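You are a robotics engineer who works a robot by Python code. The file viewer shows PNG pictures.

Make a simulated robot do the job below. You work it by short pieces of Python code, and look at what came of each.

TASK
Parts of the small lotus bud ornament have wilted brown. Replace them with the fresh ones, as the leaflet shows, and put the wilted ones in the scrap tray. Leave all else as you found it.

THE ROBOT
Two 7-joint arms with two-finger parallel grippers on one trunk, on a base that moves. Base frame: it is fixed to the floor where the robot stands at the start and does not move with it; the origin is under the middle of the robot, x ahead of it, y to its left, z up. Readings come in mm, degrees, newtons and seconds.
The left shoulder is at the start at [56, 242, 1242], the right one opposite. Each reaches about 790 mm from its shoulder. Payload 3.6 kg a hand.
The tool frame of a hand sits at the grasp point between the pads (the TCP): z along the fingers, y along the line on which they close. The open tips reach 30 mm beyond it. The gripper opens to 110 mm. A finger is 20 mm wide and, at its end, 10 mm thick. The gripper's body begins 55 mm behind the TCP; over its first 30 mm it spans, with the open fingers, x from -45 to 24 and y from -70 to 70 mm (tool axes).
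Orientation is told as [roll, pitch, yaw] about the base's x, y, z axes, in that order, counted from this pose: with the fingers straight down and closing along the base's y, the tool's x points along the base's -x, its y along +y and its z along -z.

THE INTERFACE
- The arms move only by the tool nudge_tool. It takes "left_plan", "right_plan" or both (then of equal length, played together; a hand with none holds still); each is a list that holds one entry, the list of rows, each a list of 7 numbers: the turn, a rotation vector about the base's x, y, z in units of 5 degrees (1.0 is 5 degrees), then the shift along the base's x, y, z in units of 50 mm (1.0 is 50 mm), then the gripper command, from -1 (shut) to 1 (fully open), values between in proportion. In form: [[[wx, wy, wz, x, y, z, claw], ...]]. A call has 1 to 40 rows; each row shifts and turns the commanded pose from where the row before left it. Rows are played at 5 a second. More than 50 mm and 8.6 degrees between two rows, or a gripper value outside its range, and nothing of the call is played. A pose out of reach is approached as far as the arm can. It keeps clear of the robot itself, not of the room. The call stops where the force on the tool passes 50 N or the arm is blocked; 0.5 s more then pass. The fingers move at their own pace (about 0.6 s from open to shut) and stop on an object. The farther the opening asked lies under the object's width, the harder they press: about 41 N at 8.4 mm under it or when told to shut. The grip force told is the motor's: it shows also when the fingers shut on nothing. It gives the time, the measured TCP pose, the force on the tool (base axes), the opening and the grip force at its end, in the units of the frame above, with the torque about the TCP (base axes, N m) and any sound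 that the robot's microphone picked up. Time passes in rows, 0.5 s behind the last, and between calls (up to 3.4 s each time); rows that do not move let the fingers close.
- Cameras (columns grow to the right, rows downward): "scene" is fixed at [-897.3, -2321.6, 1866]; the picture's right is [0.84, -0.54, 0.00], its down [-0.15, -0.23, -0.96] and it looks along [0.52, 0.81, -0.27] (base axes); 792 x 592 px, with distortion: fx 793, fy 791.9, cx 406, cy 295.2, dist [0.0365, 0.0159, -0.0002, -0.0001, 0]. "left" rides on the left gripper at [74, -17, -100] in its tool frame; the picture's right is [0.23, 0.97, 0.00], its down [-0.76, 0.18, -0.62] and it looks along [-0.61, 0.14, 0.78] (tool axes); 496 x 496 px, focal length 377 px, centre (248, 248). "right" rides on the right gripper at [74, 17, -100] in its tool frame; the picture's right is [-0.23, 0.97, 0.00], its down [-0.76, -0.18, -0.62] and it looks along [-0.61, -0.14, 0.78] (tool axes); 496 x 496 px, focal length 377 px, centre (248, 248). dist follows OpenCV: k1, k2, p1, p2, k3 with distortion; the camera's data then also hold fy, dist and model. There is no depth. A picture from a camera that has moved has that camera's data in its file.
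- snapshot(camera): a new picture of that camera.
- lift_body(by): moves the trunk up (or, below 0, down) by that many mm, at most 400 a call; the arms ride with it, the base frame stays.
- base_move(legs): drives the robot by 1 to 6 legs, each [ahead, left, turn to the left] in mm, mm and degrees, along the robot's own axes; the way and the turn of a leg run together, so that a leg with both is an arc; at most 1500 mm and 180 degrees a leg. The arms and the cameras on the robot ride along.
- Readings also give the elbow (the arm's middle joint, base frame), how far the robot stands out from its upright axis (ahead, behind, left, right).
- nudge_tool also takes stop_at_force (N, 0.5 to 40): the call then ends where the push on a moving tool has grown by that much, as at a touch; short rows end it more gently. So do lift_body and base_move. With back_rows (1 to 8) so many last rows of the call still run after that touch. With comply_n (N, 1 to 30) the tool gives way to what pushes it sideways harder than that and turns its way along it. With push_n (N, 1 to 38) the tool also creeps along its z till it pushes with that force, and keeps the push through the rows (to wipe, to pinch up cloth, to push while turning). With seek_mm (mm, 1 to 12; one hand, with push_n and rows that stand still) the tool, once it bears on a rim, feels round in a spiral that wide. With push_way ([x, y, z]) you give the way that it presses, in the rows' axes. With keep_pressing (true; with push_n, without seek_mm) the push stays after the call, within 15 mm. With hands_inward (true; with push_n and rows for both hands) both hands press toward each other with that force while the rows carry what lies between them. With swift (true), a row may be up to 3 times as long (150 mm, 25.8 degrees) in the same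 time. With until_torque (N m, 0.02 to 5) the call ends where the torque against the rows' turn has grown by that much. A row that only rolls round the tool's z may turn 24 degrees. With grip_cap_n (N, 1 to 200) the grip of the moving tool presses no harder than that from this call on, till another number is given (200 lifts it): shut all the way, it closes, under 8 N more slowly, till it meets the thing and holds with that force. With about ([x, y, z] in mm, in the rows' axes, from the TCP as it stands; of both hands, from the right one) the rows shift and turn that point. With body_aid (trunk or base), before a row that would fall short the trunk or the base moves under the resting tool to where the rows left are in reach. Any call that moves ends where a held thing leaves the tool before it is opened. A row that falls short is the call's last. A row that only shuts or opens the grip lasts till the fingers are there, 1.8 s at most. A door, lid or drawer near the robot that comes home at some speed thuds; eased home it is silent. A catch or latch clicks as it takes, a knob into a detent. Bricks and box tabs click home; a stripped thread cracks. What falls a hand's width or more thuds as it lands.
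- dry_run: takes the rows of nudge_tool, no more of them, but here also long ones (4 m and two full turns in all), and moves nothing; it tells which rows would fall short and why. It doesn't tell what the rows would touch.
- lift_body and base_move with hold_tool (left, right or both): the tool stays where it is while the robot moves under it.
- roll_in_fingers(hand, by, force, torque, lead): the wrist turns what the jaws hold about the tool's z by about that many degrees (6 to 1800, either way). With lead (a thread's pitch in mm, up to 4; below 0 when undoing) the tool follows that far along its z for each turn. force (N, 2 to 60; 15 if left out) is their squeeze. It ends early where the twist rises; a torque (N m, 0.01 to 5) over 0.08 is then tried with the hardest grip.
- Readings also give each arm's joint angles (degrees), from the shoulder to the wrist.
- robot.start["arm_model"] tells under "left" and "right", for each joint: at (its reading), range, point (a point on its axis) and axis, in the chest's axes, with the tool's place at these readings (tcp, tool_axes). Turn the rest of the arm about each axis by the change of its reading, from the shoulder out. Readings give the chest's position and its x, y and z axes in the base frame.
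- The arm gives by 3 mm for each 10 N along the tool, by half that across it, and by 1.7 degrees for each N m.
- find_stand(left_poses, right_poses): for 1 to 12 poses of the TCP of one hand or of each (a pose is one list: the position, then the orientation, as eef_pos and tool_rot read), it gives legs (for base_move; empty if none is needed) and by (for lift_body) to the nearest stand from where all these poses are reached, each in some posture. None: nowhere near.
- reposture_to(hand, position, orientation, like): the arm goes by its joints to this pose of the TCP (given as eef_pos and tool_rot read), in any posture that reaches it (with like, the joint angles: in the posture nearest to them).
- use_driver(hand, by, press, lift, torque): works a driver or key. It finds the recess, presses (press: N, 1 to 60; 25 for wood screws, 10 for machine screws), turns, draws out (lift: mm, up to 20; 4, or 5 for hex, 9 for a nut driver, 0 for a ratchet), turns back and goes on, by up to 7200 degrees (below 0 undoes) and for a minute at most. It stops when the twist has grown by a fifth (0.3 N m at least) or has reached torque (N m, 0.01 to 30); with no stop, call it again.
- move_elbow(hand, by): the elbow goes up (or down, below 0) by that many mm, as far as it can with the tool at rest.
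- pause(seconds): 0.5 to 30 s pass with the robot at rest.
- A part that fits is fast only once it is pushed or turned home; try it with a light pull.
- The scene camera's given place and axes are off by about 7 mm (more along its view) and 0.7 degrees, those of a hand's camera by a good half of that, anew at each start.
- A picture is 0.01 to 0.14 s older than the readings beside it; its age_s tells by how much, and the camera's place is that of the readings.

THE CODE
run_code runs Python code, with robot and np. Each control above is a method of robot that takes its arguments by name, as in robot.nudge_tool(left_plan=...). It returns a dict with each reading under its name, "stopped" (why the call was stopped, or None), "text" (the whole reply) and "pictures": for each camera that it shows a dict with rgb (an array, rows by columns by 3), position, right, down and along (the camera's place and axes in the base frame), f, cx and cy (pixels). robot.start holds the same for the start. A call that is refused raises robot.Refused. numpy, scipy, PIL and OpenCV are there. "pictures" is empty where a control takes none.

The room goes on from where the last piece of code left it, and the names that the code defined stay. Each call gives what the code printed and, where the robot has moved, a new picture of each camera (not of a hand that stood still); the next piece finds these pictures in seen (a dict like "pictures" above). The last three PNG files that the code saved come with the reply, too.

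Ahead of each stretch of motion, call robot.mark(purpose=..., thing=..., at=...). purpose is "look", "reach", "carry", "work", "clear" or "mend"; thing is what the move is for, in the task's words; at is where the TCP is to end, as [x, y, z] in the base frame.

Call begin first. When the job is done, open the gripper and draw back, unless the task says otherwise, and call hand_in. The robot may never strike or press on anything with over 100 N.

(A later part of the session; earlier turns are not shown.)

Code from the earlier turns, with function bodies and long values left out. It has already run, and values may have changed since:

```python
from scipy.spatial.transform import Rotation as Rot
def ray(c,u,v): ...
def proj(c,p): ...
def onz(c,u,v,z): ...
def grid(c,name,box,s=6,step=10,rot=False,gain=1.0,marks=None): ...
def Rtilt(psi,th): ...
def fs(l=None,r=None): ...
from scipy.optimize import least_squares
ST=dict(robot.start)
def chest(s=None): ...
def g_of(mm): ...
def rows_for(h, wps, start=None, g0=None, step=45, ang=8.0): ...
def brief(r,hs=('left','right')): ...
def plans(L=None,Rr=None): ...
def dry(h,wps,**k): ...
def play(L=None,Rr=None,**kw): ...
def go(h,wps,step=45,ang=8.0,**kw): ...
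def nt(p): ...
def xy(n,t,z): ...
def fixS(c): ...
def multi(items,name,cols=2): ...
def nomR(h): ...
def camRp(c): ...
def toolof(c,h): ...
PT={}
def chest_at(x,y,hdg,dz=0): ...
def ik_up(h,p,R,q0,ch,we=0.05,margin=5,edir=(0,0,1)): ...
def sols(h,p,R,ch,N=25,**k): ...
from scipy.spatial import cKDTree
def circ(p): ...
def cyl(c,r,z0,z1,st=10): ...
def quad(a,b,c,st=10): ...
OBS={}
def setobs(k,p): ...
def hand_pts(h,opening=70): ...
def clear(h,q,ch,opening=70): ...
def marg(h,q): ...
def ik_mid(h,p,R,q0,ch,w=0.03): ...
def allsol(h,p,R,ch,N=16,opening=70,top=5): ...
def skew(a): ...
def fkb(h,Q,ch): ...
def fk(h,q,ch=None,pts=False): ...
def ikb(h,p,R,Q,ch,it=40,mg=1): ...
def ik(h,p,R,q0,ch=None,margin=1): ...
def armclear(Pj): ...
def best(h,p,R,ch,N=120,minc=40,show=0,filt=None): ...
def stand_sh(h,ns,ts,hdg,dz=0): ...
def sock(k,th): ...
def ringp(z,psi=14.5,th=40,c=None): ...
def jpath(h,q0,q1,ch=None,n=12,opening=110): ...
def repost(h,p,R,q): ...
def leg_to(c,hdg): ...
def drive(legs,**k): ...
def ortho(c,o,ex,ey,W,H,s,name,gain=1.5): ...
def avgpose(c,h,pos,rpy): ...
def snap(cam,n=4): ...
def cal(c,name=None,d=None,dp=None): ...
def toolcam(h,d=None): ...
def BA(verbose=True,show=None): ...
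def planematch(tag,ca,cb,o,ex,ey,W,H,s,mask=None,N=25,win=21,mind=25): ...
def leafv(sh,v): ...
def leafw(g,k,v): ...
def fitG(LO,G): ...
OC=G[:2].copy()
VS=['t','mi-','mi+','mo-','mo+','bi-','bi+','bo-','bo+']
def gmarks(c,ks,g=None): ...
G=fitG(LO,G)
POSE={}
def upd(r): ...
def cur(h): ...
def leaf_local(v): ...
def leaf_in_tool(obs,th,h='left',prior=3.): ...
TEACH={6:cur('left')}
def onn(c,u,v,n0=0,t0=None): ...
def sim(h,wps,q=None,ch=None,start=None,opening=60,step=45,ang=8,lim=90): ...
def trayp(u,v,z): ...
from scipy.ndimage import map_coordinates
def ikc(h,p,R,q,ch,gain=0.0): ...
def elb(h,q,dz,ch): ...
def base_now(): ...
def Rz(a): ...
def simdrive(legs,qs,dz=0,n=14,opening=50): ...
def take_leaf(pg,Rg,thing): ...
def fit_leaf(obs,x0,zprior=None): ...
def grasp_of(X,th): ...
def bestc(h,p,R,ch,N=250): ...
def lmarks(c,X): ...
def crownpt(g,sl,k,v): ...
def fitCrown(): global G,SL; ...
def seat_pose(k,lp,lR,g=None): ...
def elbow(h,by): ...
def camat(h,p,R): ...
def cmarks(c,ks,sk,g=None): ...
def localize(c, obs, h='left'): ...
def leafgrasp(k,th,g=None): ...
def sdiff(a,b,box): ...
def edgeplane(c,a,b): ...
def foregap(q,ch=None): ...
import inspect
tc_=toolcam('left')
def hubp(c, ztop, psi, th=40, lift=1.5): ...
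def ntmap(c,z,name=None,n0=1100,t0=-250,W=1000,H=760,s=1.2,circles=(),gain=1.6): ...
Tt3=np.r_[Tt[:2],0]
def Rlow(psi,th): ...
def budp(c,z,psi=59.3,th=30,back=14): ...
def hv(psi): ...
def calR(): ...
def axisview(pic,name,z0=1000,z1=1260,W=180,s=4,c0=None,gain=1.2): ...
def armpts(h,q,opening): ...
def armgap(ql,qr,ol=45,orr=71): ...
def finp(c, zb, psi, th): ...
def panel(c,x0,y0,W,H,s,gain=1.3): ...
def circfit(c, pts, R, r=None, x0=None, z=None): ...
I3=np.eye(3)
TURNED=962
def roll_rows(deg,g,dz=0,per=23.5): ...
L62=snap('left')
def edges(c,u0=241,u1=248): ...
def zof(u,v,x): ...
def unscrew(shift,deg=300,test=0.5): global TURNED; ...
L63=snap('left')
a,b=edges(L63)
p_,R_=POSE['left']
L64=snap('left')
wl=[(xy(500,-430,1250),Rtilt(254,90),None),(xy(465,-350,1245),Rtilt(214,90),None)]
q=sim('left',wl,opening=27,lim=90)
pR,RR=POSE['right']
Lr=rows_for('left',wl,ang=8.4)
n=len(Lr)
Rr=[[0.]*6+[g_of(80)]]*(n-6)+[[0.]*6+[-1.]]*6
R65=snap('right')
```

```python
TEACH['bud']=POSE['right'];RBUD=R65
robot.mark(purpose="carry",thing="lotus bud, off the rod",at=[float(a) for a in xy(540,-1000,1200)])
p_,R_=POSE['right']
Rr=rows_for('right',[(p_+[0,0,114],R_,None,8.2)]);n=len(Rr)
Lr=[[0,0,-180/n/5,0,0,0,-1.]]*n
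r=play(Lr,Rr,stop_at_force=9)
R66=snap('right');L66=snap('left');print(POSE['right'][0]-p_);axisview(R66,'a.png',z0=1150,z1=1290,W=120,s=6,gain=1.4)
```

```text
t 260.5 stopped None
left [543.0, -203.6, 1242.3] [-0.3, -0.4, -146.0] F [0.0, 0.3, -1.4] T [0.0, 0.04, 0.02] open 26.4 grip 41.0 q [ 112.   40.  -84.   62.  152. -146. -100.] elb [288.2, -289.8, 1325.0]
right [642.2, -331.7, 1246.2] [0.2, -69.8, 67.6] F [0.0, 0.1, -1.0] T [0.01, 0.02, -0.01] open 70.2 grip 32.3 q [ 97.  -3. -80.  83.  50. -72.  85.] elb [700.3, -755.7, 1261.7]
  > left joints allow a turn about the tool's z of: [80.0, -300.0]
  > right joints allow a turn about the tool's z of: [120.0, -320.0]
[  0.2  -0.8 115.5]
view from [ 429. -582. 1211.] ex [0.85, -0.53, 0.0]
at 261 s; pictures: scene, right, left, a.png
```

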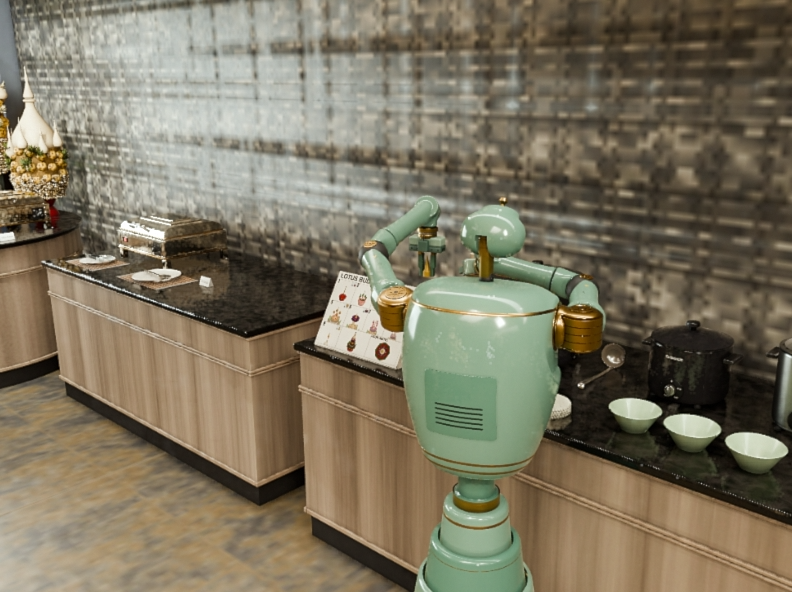

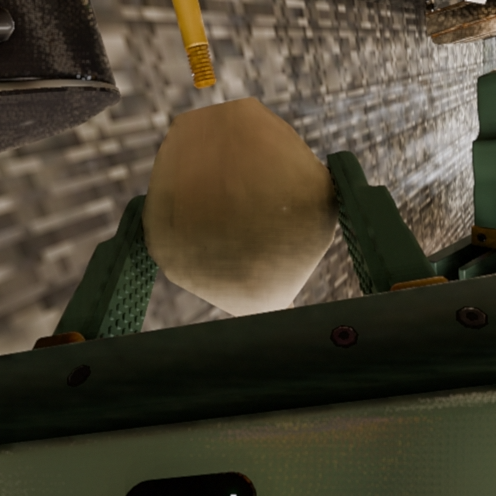

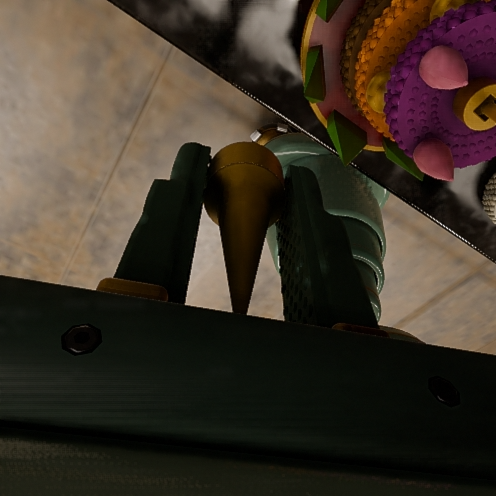

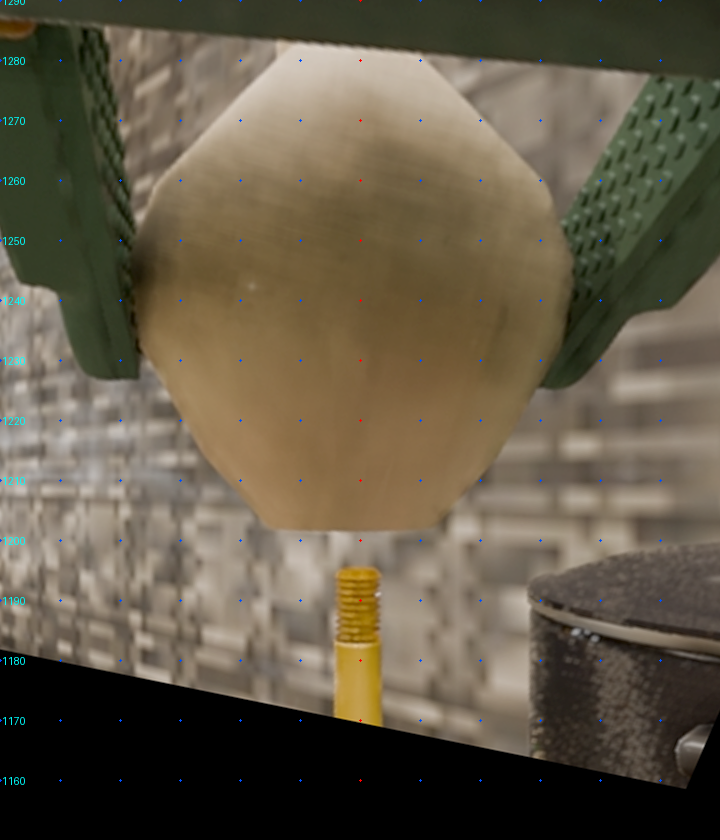

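```python
TEACH['bud_top']=POSE['right'];RBUDTOP=R66
def simrows(h,rows,q=None):
    q=np.array(ST[h+'_joint angles'] if q is None else q,float);ch=chest();p,R=fk(h,q,ch);out=[]
    for r in rows:
        p=p+np.array(r[3:6])*50;R=Rot.from_rotvec(np.radians(np.array(r[:3])*5)).as_matrix()@R
        q,e=ik(h,p,R,q,ch);out.append((q,e))
    return out
def pad(rows,n,g,front=0): return [[0.]*6+[g]]*front+rows+[[0.]*6+[rows[-1][6]]]*(n-len(rows)-front)
def sim2(Lr,Rr,ol=30,orr=71,every=2):
    A,B=simrows('left',Lr),simrows('right',Rr);ch=chest()
    for i,((ql,el),(qr,er)) in enumerate(zip(A,B)):
        if i%every==every-1 or i==len(A)-1:
            print(i,np.round(nt(fk('left',ql,ch)[0])),np.round(ql),round(el,1),'|',np.round(nt(fk('right',qr,ch)[0])),np.round(qr),round(er,1),'gap',armgap(ql,qr,ol,orr)[0],{o:round(v[0]) for o,v in clear('left',ql,ch,ol).items() if v[0]<50})
p_,R_=POSE['right']
pw,Rw=xy(535,-1005,1236),Rlow(80,20)
c=camat('right',pw,Rw);print(np.round(nt(c['position'])),[np.round(proj(c,np.r_[OC,z])).tolist() for z in(1260,1195,1130,1060)])
Rr=rows_for('right',[(p_+[0,0,10]-25*Tt3,R_,None),(pw,Rw,None)])
pkF,RkF=xy(480,-690,879),Rtilt(16,90)
Lr=rows_for('left',[(xy(450,-520,1235),Rtilt(28,90),None),(xy(470,-670,1140),Rtilt(20,90),None),(pkF+[0,0,90],RkF,None),(pkF+[0,0,14],RkF,None,30)])
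n=max(len(Rr),len(Lr)+2);Lr=pad(Lr,n,-1.,2);Rr=pad(Rr,n,-1.);sim2(Lr,Rr)
```

```text
[  462. -1104.  1200.] [[436.0, 126.0], [432.0, 77.0], [429.0, 25.0], [425.0, -37.0]]
1 [ 464. -349. 1243.] [ 112.   40.  -84.   62.  152. -146. -100.] 0.0 | [ 524. -569. 1255.] [ 96.   9. -78. 100.  54. -76.  87.] 0.0 gap 117 {}
3 [ 457. -434. 1239.] [ 114.   40.  -85.   78.  155. -140.  -90.] 0.0 | [ 526. -656. 1251.] [ 95.  26. -76. 117.  57. -75.  85.] 0.0 gap 122 {}
5 [ 451. -520. 1236.] [ 115.   35.  -86.   88.  155. -134.  -82.] 0.0 | [ 528. -743. 1247.] [ 93.  44. -74. 129.  61. -67.  78.] 0.0 gap 126 {}
7 [ 461. -595. 1188.] [ 108.   28.  -84.   93.  147. -126.  -80.] 0.0 | [ 531. -830. 1244.] [ 91.  64. -71. 136.  68. -53.  63.] 0.0 gap 126 {}
9 [ 471. -670. 1141.] [ 102.   17.  -84.   92.  138. -121.  -78.] 0.0 | [ 533. -918. 1240.] [ 91.  84. -72. 137.  88. -37.  32.] 0.0 gap 136 {}
11 [ 476. -680. 1055.] [  90.   16.  -84.   92.  124. -116.  -83.] 0.0 | [  536. -1005.  1236.] [ 90. 100. -74. 132. 130. -35. -15.] 0.0 gap 227 {}
13 [ 481. -690.  970.] [  79.   13.  -84.   88.  110. -111.  -90.] 0.0 | [  536. -1005.  1236.] [ 90. 100. -74. 132. 130. -35. -15.] 0.0 gap 238 {}
15 [ 481. -690.  919.] [  73.   12.  -85.   84.  102. -106.  -95.] 0.0 | [  536. -1005.  1236.] [ 90. 100. -74. 132. 130. -35. -15.] 0.0 gap 254 {'counter': 46}
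16 [ 481. -690.  894.] [  70.   12.  -85.   81.   98. -104.  -97.] 0.0 | [  536. -1005.  1236.] [ 90. 100. -74. 132. 130. -35. -15.] 0.0 gap 264 {'counter': 21}
at 261 s; pictures: none, as the robot has not moved
```

```python
pw,Rw=xy(555,-995,1236),Rlow(82,20)
Rr=rows_for('right',[(p_+[0,0,10]-25*Tt3,R_,None),(pw,Rw,None)])
pkF,RkF=xy(465,-682,879),Rtilt(16,90)
Lr=rows_for('left',[(xy(450,-520,1235),Rtilt(28,90),None),(xy(460,-670,1140),Rtilt(20,90),None),(pkF+[0,0,90],RkF,None),(pkF+[0,0,14],RkF,None,30)])
n=max(len(Rr),len(Lr)+2);Lr=pad(Lr,n,-1.,2);Rr=pad(Rr,n,-1.)
robot.mark(purpose="carry",thing="gold finial, to set aside",at=[float(a) for a in pkF])
r=play(Lr,Rr)
R67=snap('right');L67=snap('left');print(POSE['left'][0]-pkF)
axisview(R67,'a.png',z0=1100,z1=1260,W=160,s=5,gain=1.4)
```

```text
t 264.3 stopped None
left [640.7, -524.6, 893.4] [-0.2, 0.4, -163.7] F [-0.6, -0.3, -1.1] T [-0.01, 0.0, -0.03] open 26.4 grip 41.6 q [  73.   15.  -89.   87.   99. -101.  -94.] elb [396.1, -373.1, 1124.0]
right [814.7, -795.4, 1236.2] [-0.3, -70.0, 82.3] F [-0.1, -0.9, -1.2] T [-0.05, -0.02, -0.01] open 70.2 grip 32.1 q [ 90.  95. -73. 128. 131. -37. -17.] elb [657.4, -1225.5, 1255.4]
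  > left joints allow a turn about the tool's z of: [80.0, -270.0]
  > right joints allow a turn about the tool's z of: [190.0, -150.0]
[ 1.2 -2.8 14.4]
view from [  485. -1095.  1200.] ex [0.98, 0.21, -0.0]
at 264 s; pictures: scene, right, left, a.png
```

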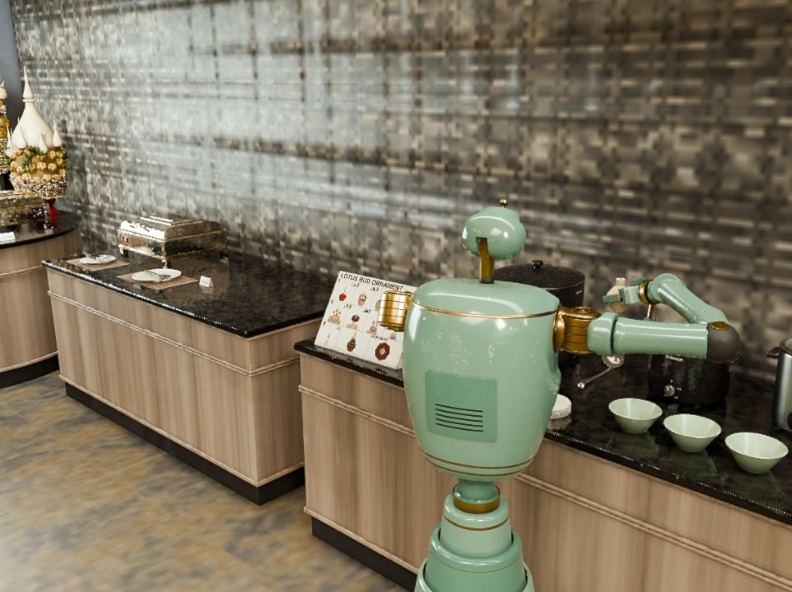

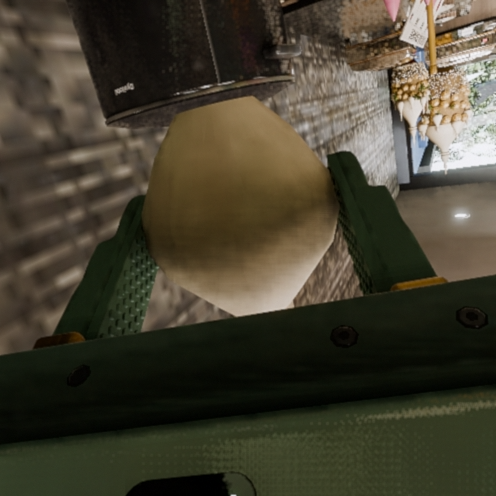

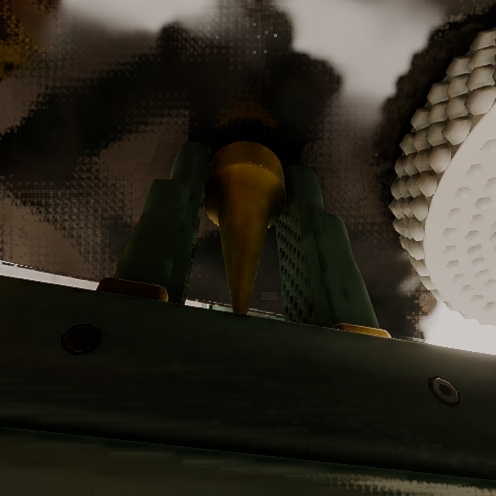

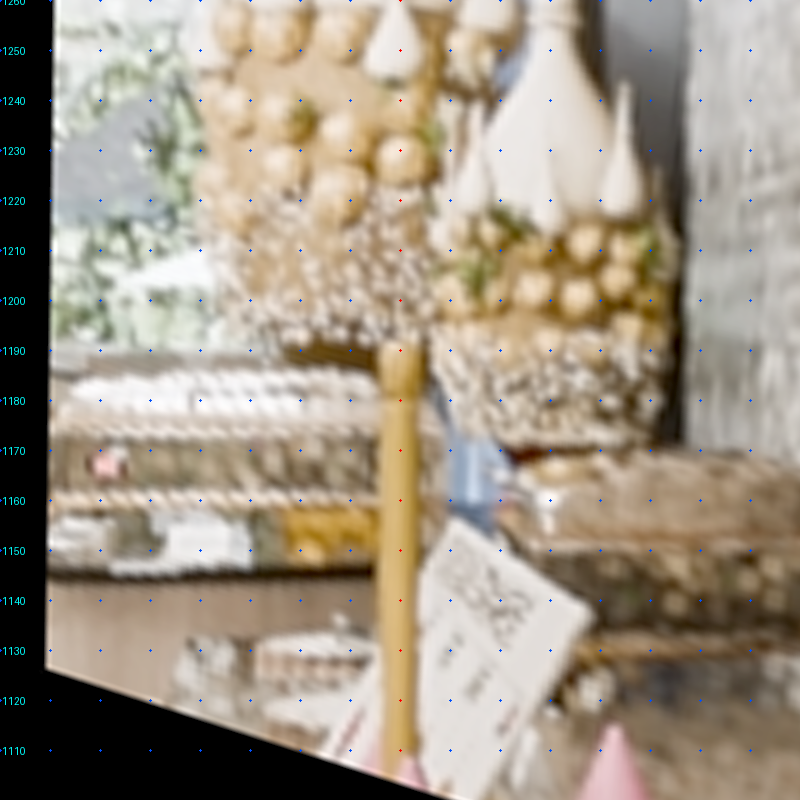

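```python
p_,R_=POSE['left']
r=go('left',[(p_+[0,0,-9],RkF,None,4.5),(p_+[0,0,-21],RkF,None,2.4)],stop_at_force=3)
print(POSE['left'][0]-pkF);L68=snap('left')
multi([(L67,(170,80,320,320),4,dict(gain=2.4)),(L68,(170,80,320,320),4,dict(gain=2.4))],'a.png')
```

```text
t 266.1 stopped stopped in row 6 (left hand): the force on the tool changed by as much as was asked; the commanded pose now lies on the row's line, as far along as the tool got
left [640.1, -523.8, 880.7] [0.2, 0.0, -164.2] F [0.5, -0.7, -1.1] T [-0.02, -0.05, 0.01] open 26.4 grip 40.7 q [  71.   14.  -89.   86.   98. -100.  -97.] elb [395.6, -373.3, 1115.5]
  > left joints allow a turn about the tool's z of: [70.0, -270.0]
  > stopped in row 6 (left hand): the force on the tool changed by as much as was asked; the commanded pose now lies on the row's line, as far along as the tool got
[ 0.6 -2.   1.7]
at 266 s; pictures: scene, left, a.png
```

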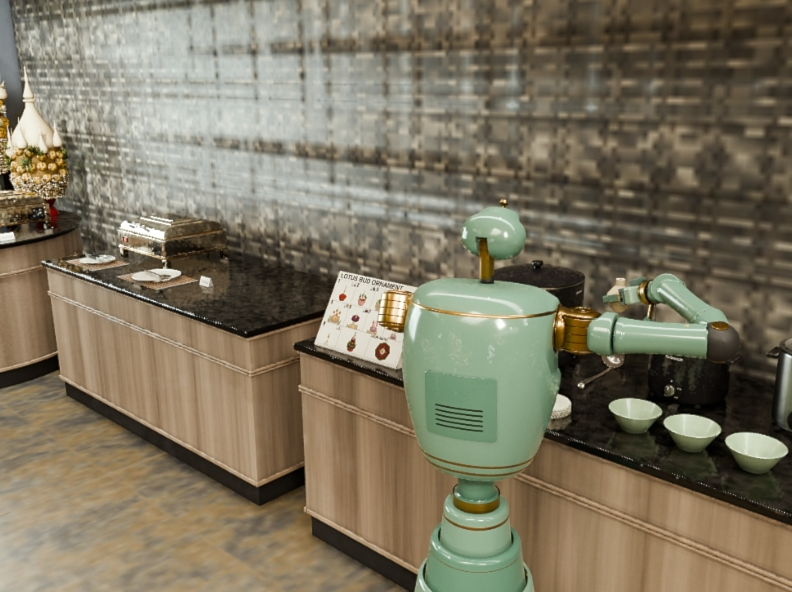

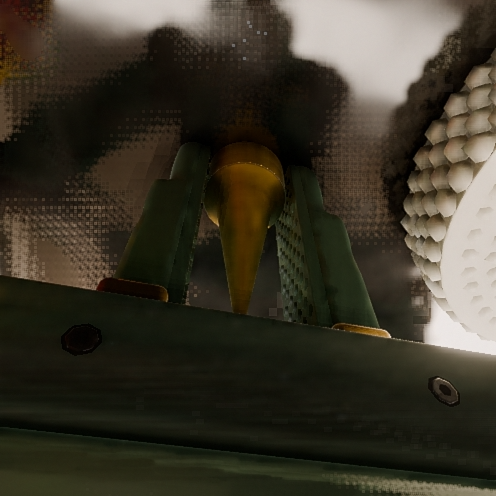

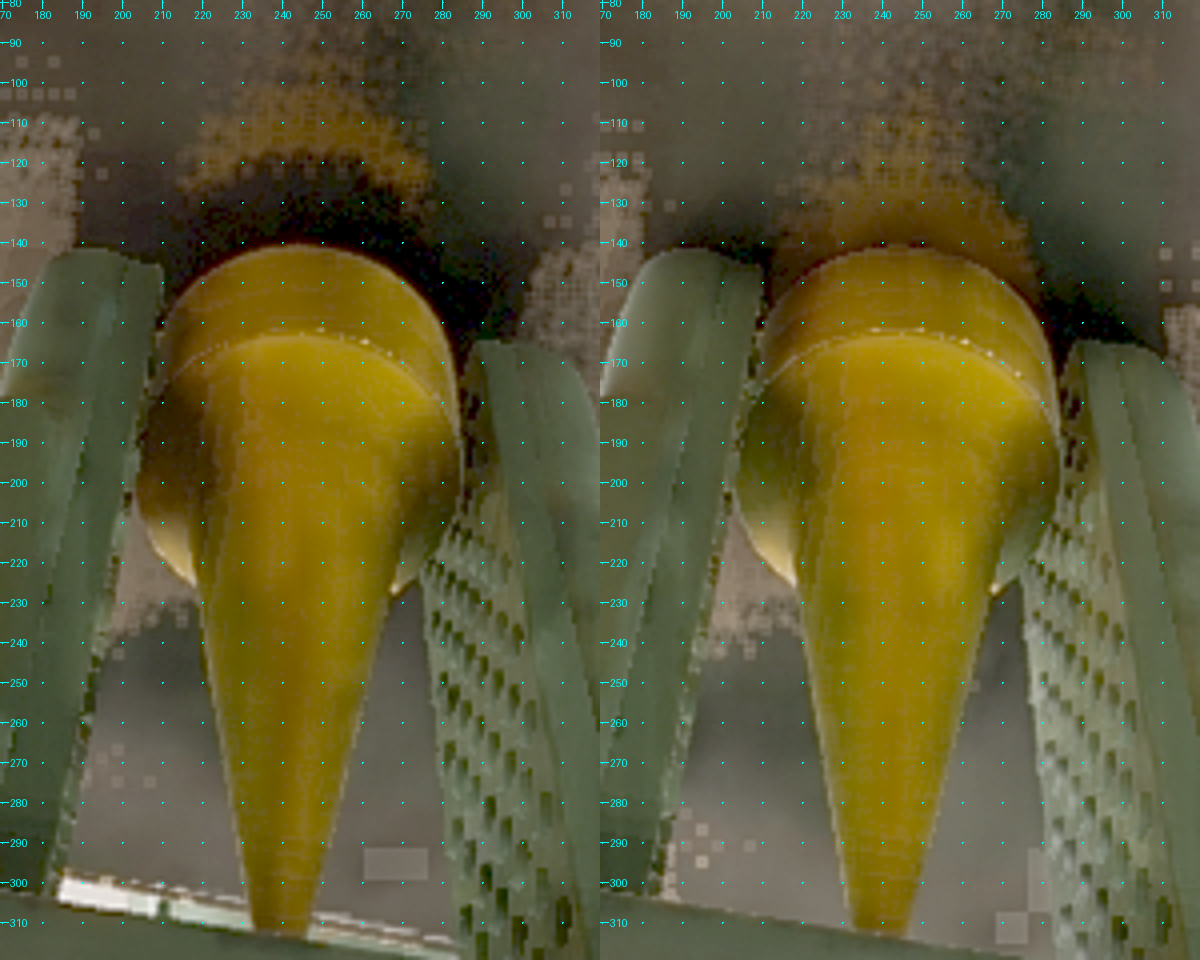

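```python
TEACH['fin_park']=POSE['left'];ZCT=848.5
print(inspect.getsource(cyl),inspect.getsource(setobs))
def disc(c,r,z,st=8):
    g=np.mgrid[-r:r+1:st,-r:r+1:st].reshape(2,-1).T;g=g[np.linalg.norm(g,axis=1)<=r];return np.c_[g+c[:2],np.full(len(g),z)]
def tube(c,r,z0,z1,st=5):
    n=max(6,int(2*np.pi*r/st));a=np.linspace(0,2*np.pi,n,endpoint=False);zs=np.linspace(z0,z1,max(2,int((z1-z0)/st)+1))
    return np.array([[c[0]+r*np.cos(t),c[1]+r*np.sin(t),z] for z in zs for t in a])
def ringpts(kind,c,zb,yaw=14.4):
    r,h,hh={'white':(70,28,18),'brown':(70,28,18),'orange':(64,28,40),'purple':(56,28,18)}[kind]
    P_=[tube(c,r,zb,zb+h),disc(c,r,zb+h),tube(c,14.5,zb+h,zb+h+hh)]
    for k in range(4):
        if kind=='purple':
            b=np.r_[c[:2],0]+44*hv(yaw+90*k);P_+=[tube(b,11.3,zb+30,zb+45),tube(b,8,zb+50,zb+55),tube(b,4,zb+62,zb+67),tube(b,1,zb+72,zb+77)]
        if kind=='orange':
            b=np.r_[c[:2],0]+50*hv(yaw+45+90*k);P_+=[tube(b,16,zb+40,zb+50),tube(b,11,zb+55,zb+57),tube(b,3,zb+60,zb+61)]
    return np.concatenate(P_)
def crownpts():
    P_=[tube(OC,109,905,922),disc(OC,105,922)]
    for k in range(8):
        V={v:leafw(G,k,v) for v in VS}
        for a,b in[('t','mi-'),('t','mi+'),('t','mo-'),('t','mo+'),('mo-','mo+'),('mo-','bo-'),('mo+','bo+')]: P_.append(V[a]+np.linspace(0,1,12)[:,None]*(V[b]-V[a]))
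    return np.concatenate(P_)
FINC=POSE['left'][0][:2].copy()
OBS.pop('stack',None)
def setp(k,p): OBS[k]=cKDTree(p)
setp('crown',crownpts());setp('rod',tube(OC,4,922,1195));setp('finial',np.r_[tube(FINC,14,848,866),tube(FINC,8,870,885),tube(FINC,2,895,920)])
setp('brown',ringpts('brown',OC,922.5));setp('orange',ringpts('orange',OC,970));setp('purple',ringpts('purple',OC,1040));setp('white',ringpts('white',PT['whub'],848.5))
pP,RP=hubp(OC,1068,14.4,lift=2.0);print(pP,nt(pP))
p_,R_=POSE['left']
wP=[(p_+[0,0,90],Rtilt(16,86),g_of(46)),(xy(425,-600,1090),Rtilt(15,58),g_of(40)),(pP-55*hv(14.4)+[0,0,38],RP,g_of(37))]
q=sim('left',wP+[(pP+[0,0,22],RP,None),(pP,RP,None)],opening=40,lim=45)
```

```text
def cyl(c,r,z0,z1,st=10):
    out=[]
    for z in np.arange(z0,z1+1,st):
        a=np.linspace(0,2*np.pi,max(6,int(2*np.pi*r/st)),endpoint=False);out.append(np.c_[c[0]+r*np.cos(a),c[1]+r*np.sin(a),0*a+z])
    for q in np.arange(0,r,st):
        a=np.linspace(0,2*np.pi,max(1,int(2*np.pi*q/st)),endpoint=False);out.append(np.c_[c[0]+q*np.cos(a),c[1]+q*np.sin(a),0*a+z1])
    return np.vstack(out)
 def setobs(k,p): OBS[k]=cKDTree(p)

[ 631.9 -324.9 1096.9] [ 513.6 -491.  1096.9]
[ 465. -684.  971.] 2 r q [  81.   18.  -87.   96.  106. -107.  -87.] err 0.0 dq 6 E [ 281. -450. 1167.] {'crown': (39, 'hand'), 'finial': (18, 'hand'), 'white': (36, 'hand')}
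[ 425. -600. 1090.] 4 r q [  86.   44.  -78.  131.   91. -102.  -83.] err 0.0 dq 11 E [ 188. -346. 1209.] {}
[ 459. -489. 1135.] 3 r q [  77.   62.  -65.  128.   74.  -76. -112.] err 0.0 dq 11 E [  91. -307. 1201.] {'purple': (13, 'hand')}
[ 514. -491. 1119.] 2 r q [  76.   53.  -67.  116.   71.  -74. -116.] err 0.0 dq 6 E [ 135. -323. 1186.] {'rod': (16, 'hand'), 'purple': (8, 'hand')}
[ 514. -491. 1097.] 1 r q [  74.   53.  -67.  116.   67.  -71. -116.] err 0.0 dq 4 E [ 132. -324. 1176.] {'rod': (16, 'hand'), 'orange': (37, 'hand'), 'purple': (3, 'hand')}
at 266 s; pictures: none, as the robot has not moved
```

```python
robot.mark(purpose="reach",thing="purple ring",at=[float(a) for a in pP])
r=play([[0.]*6+[g_of(44)]]+rows_for('left',wP,g0=g_of(44),step=40))
L69=snap('left');R69=snap('right');print(POSE['left'][0]-wP[-1][0])
def circ3(c,r,z,n=24): a=np.linspace(0,2*np.pi,n,endpoint=False);return np.c_[c[0]+r*np.cos(a),c[1]+r*np.sin(a),np.full(n,z)]
cc=cal(L69)
grid(L69,'a.png',(130,0,390,240),4.2,gain=1.3,marks=proj(cc,np.r_[circ3(OC,14.7,1086),circ3(OC,14.7,1068),[np.r_[OC,1117]+44*hv(14.4+90*k) for k in range(4)]]))
```

```text
t 269.5 stopped None
left [577.4, -339.0, 1134.2] [-0.5, 49.9, -165.8] F [-0.1, -0.5, 1.2] T [-0.02, -0.01, -0.02] open 36.2 grip 0.2 q [  78.   63.  -67.  128.   74.  -76. -111.] elb [171.9, -268.3, 1207.0]
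  > left joints allow a turn about the tool's z of: [60.0, -290.0]
[-1.2 -0.4 -0.7]
at 270 s; pictures: scene, left, a.png
```

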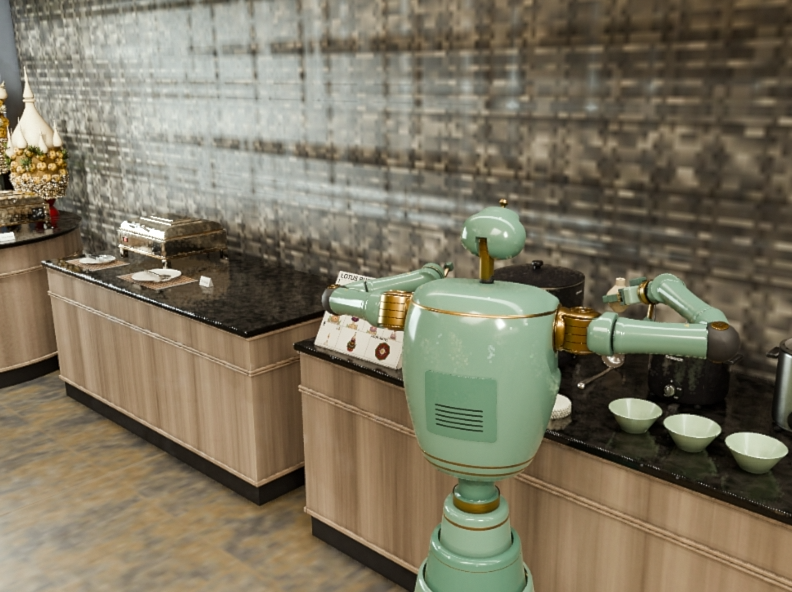

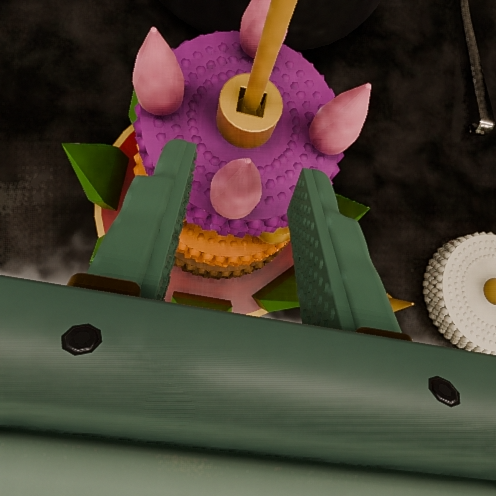

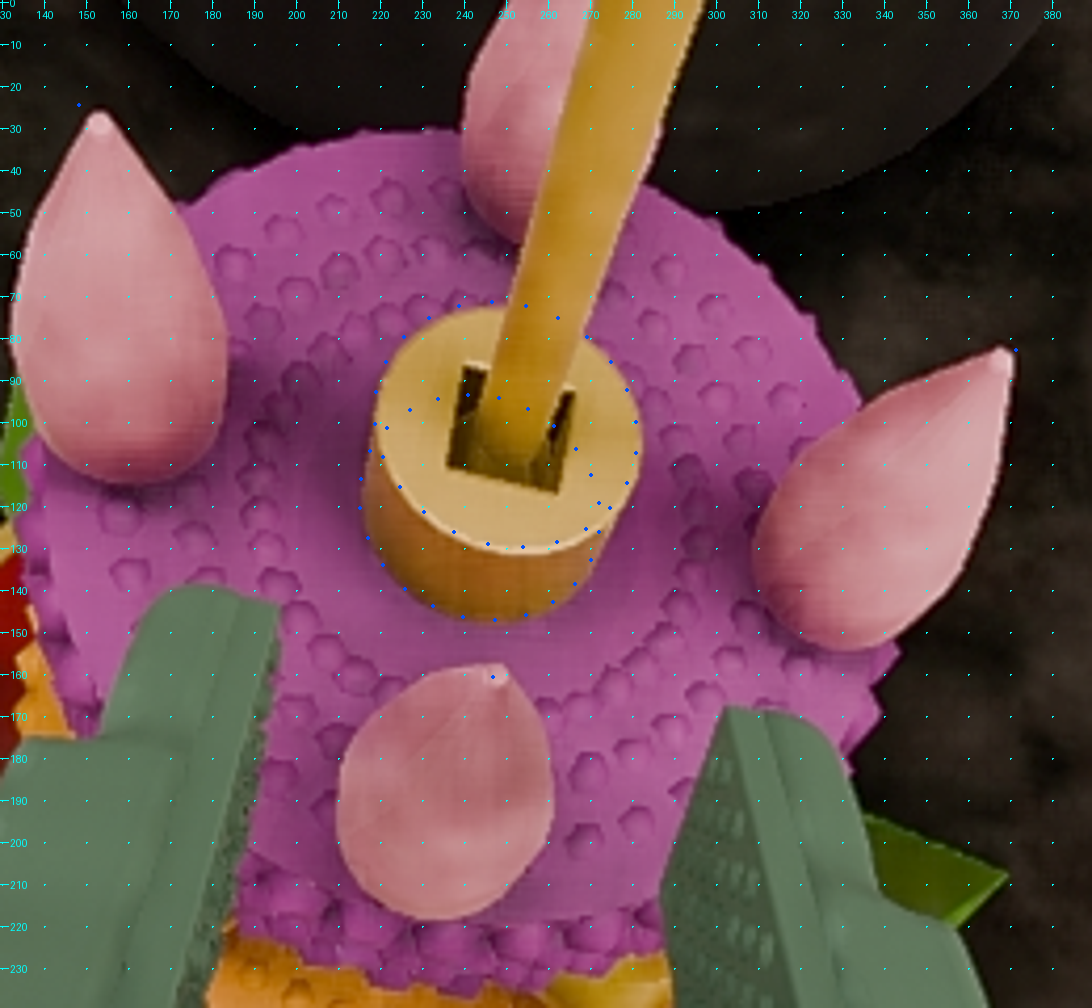

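```python
hc=circfit(cc,[(218.3,100),(222,113),(232,123.5),(244,130),(256,131.5),(270,127),(280,116),(282.7,103),(278,88),(226,81),(236,74.5),(245,72.5)],I3,None,np.r_[OC,1086],z=1086)
sq=np.array([onz(cc,u,v,1086) for u,v in[(240,86.3),(266.5,92.5),(262,116.8),(235.7,110.5)]]);print(sq.mean(0),[(round(np.linalg.norm(sq[i]-sq[i-1]),1),round(np.degrees(np.arctan2(*(sq[i]-sq[i-1])[[1,0]]))%90,1)) for i in range(4)])
pP,RP=hubp(hc,1068,14.4,lift=2.0)
r=go('left',[(pP-14*hv(14.4)+[0,0,24],RP,None,25),(pP+[0,0,8],RP,None,15),(pP,RP,None,8)])
L70=snap('left');cc=cal(L70);print(POSE['left'][0]-pP)
grid(L70,'a.png',(110,40,390,290),4,gain=1.3,marks=proj(cc,np.r_[circ3(hc,14.9,1086),circ3(hc,14.9,1068)]))
```

```text
[647.55, -321.37, 1086.0, 14.97] res [0.26, 0.25, -0.17, -0.05, -0.02, -0.13, -0.1, 0.07, 0.32, -0.09, -0.17, -0.18, 0.0]
[ 647.5 -321.3 1086. ] [(np.float64(12.6), np.float64(14.5)), (np.float64(12.7), np.float64(15.2)), (np.float64(12.8), np.float64(13.2)), (np.float64(12.4), np.float64(14.3))]
t 270.9 stopped None
left [630.9, -325.0, 1096.5] [0.0, 50.2, -166.0] F [0.1, -0.7, 0.4] T [0.01, -0.01, -0.04] open 36.2 grip 0.1 q [  74.   54.  -68.  116.   67.  -70. -116.] elb [216.5, -273.8, 1177.6]
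  > left joints allow a turn about the tool's z of: [60.0, -330.0]
[-0.6  0.5 -0.4]
at 271 s; pictures: scene, left, a.png
```

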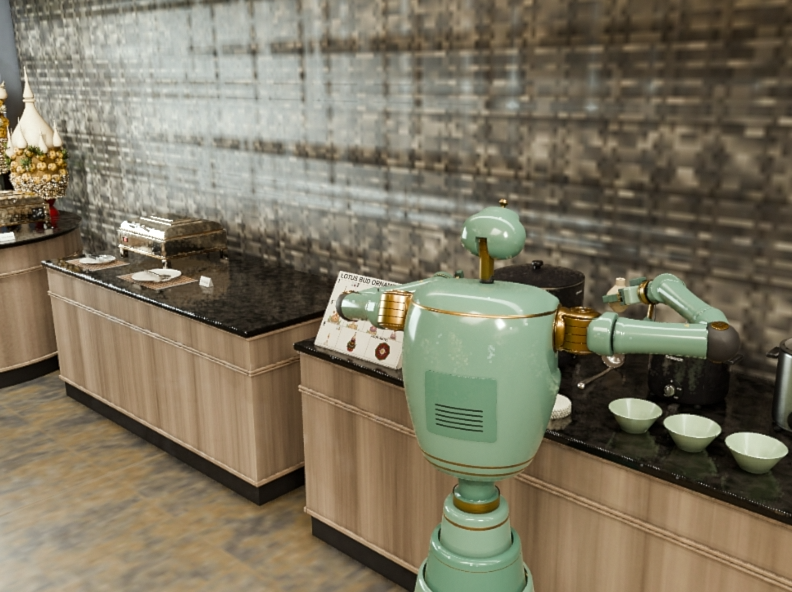

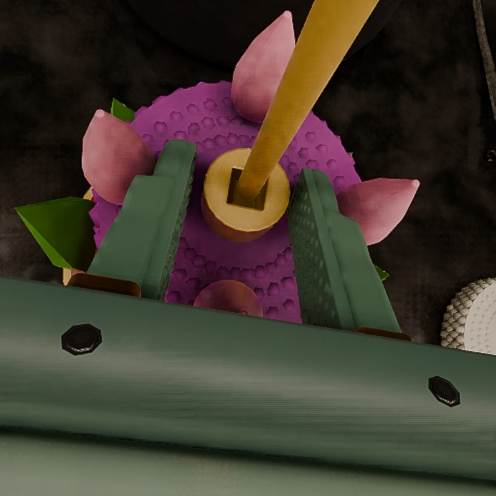

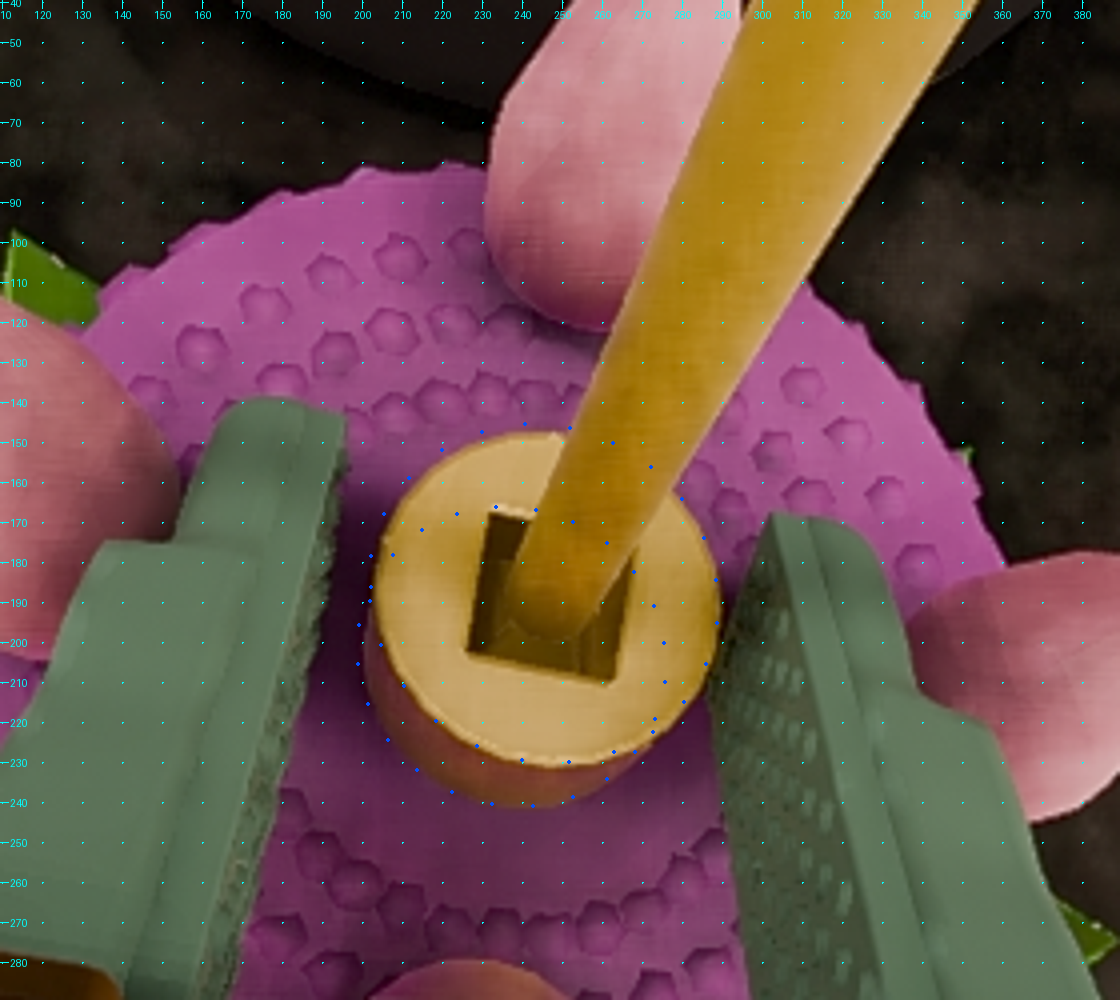

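```python
def autocirc(c,cen,r,ax=np.array([0,0,1.]),fixr=True,n=72,w=1.6,sel=None,show=True,thr=0.04):
    # refine a circle's centre (3D) from image edges (bright inside)
    im=c['rgb'].astype(float).sum(2);im=np.log(im+30)
    e1=np.cross(ax,[0,1.,0]);e1/=np.linalg.norm(e1);e2=np.cross(ax,e1);cen=np.array(cen,float)
    Rm=np.stack([e1,e2,ax],1)
    for it in range(2):
        pts=[];ss=np.linspace(-w,w,33)
        for a in np.linspace(0,2*np.pi,n,endpoint=False):
            d=np.cos(a)*e1+np.sin(a)*e2;uv=proj(c,cen+(r+ss)[:,None]*d)
            if uv.min()<2 or uv.max()>493: continue
            v=map_coordinates(im,[uv[:,1],uv[:,0]],order=3,prefilter=False);g=-np.gradient(v);i=g.argmax()
            if g[i]>thr/4 and 1<i<31: pts.append(uv[i])
        def f(x):
            out=[]
            for u,v in pts:
                o,d=ray(c,u,v);s=((x[:3]-o)@ax)/(d@ax);out.append(np.linalg.norm(o+s*d-x[:3])-(r if fixr else x[3]))
            if not fixr: out.append(((x[:3]-cen)@ax)*50)
            return np.array(out)
        s=least_squares(f,np.r_[cen,[] if fixr else [r]],loss='cauchy',f_scale=0.15);cen=s.x[:3]
    if show: print('circle',np.round(s.x,2).tolist(),'n',len(pts),'mad',round(np.median(np.abs(s.fun)),3))
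    return cen
def hub_in_tool(pic,z,guess,r=14.95):
    cc=cal(pic);h=autocirc(cc,np.r_[guess[:2],z],r);p,R=pic['tp'],pic['tR'];t=R.T@(h-p)
    corner=p+R@np.array([-10,0,30.]);d=h-corner;hd_=R[:,2].copy();hd_[2]=0;hd_/=np.linalg.norm(hd_)
    print('hub top in tool',np.round(t,2).tolist(),'| from corner: fwd',round(d@hd_,2),'left',round(d@np.cross([0,0,1.],hd_),2),'up',round(d[2],2));return h,t
h,t=hub_in_tool(L70,1086,hc)
p_,R_=POSE['left']
r=play(rows_for('left',[(p_+t[1]*R_[:,1],R_,g_of(36))])+[[0.]*6+[-1.]],grip_cap_n=200)
L71=snap('left');R71=snap('right');h,tP=hub_in_tool(L71,1086,hc);TEACH['purple']=POSE['left']
grid(L71,'a.png',(110,40,390,290),4,gain=1.3,marks=proj(cal(L71),circ3(h,14.95,h[2])))
```

```text
circle [647.99, -321.96, 1084.14] n 64 mad 0.022
hub top in tool [1.46, 0.87, 20.92] | from corner: fwd 0.37 left -0.83 up 14.62
t 271.7 stopped None
left [633.6, -325.7, 1097.6] [0.1, 50.2, -166.0] F [0.2, 0.6, 0.5] T [-0.01, 0.01, 0.02] open 28.5 grip 40.5 q [  74.   54.  -68.  116.   67.  -70. -116.] elb [217.8, -273.3, 1178.1]
  > left joints allow a turn about the tool's z of: [60.0, -330.0]
circle [648.78, -322.86, 1082.32] n 63 mad 0.116
hub top in tool [-0.91, 0.6, 22.05] | from corner: fwd -0.29 left -0.57 up 12.07
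at 272 s; pictures: scene, left, a.png
```

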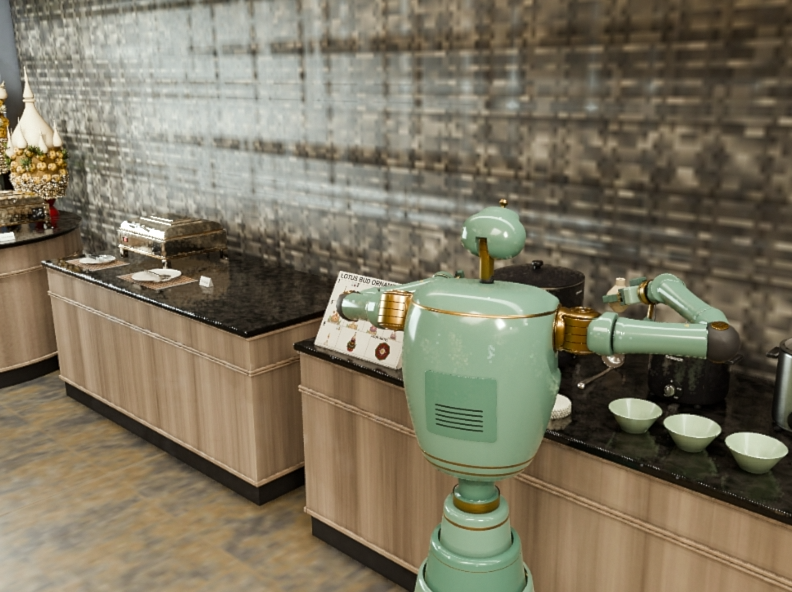

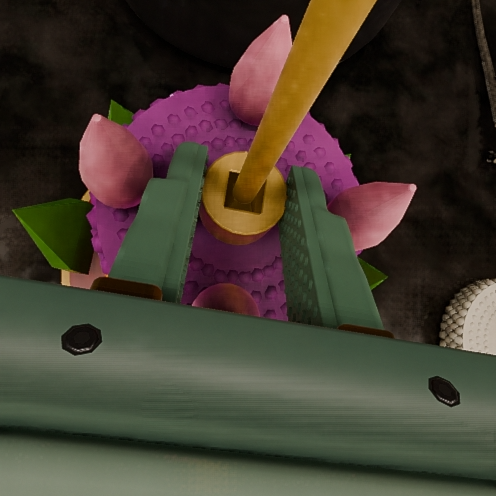

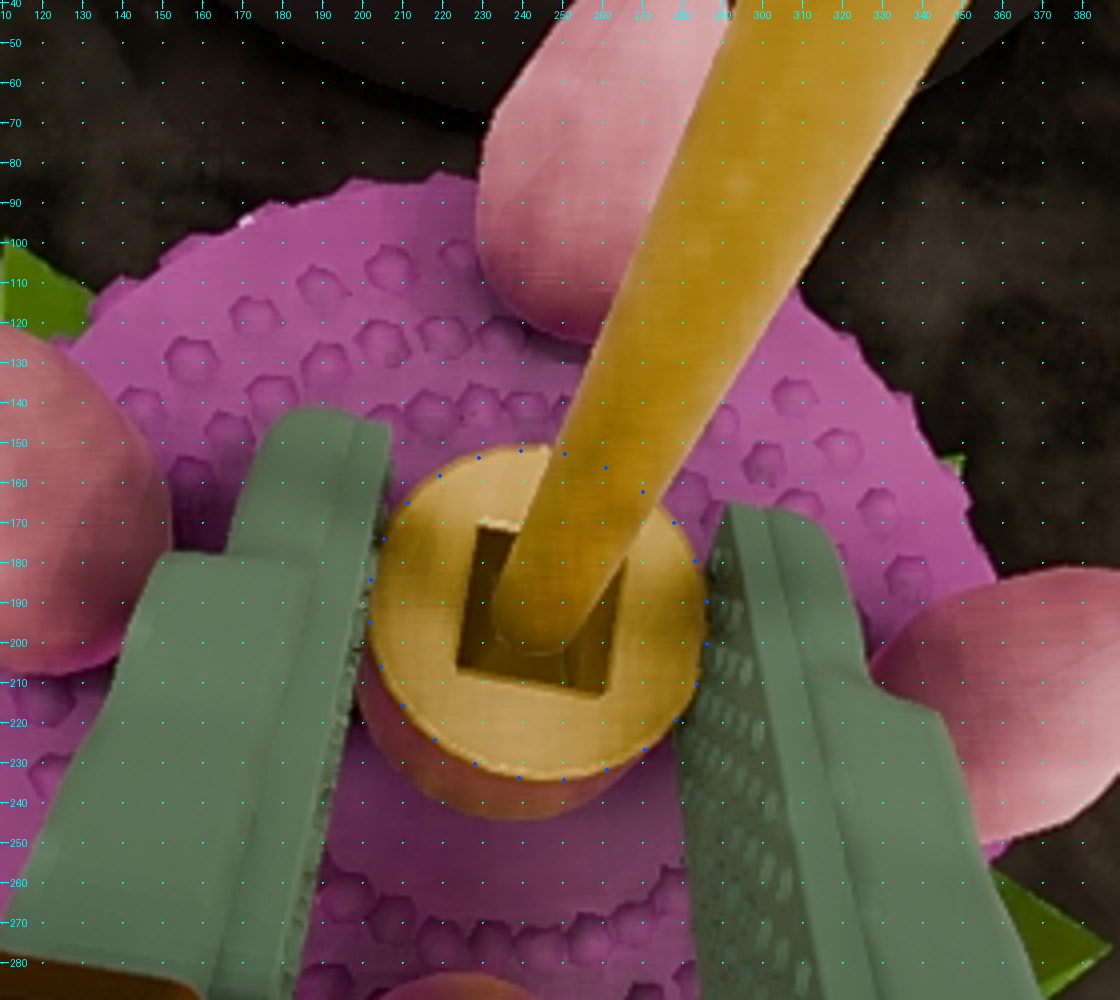

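```python
PK={'purple':xy(490,-298,0),'orange':xy(645,-705,0),'brown':xy(640,-895,0)}
robot.mark(purpose="carry",thing="purple ring, to set aside",at=[float(a) for a in hubp(PK['purple'],ZCT+28,14.4)[0]])
def liftrows(total,g=-1.,steps=(4,7,10,13,16,20,26),vmax=30):
    out=[];s=0
    for d in steps:
        if s+d>=total: break
        out.append(d);s+=d
    n=int(np.ceil((total-s)/vmax));out+=[(total-s)/n]*n
    return [[0,0,0,0,0,d/50,g] for d in out]
p_,R_=POSE['left']
r=play(liftrows(166))
L72=snap('left');R72=snap('right',8);print(POSE['left'][0]-p_)
axisview(R72,'a.png',z0=1150,z1=1290,W=160,s=6,gain=1.3)
h,t=hub_in_tool(L72,1250,hc)
```

```text
t 274.3 stopped None
left [632.3, -324.6, 1262.2] [0.1, 50.2, -166.0] F [-0.1, 0.0, -1.0] T [-0.03, 0.03, 0.04] open 28.5 grip 41.2 q [  96.   50.  -64.  110.   95.  -89. -116.] elb [245.9, -268.5, 1260.5]
  > left joints allow a turn about the tool's z of: [50.0, -290.0]
[ -1.3   1.1 164.6]
view from [  485. -1095.  1200.] ex [0.98, 0.21, -0.0]
circle [647.86, -321.05, 1248.8] n 72 mad 0.063
hub top in tool [0.29, 0.3, 20.46] | from corner: fwd -0.73 left -0.26 up 14.01
at 274 s; pictures: scene, left, a.png
```

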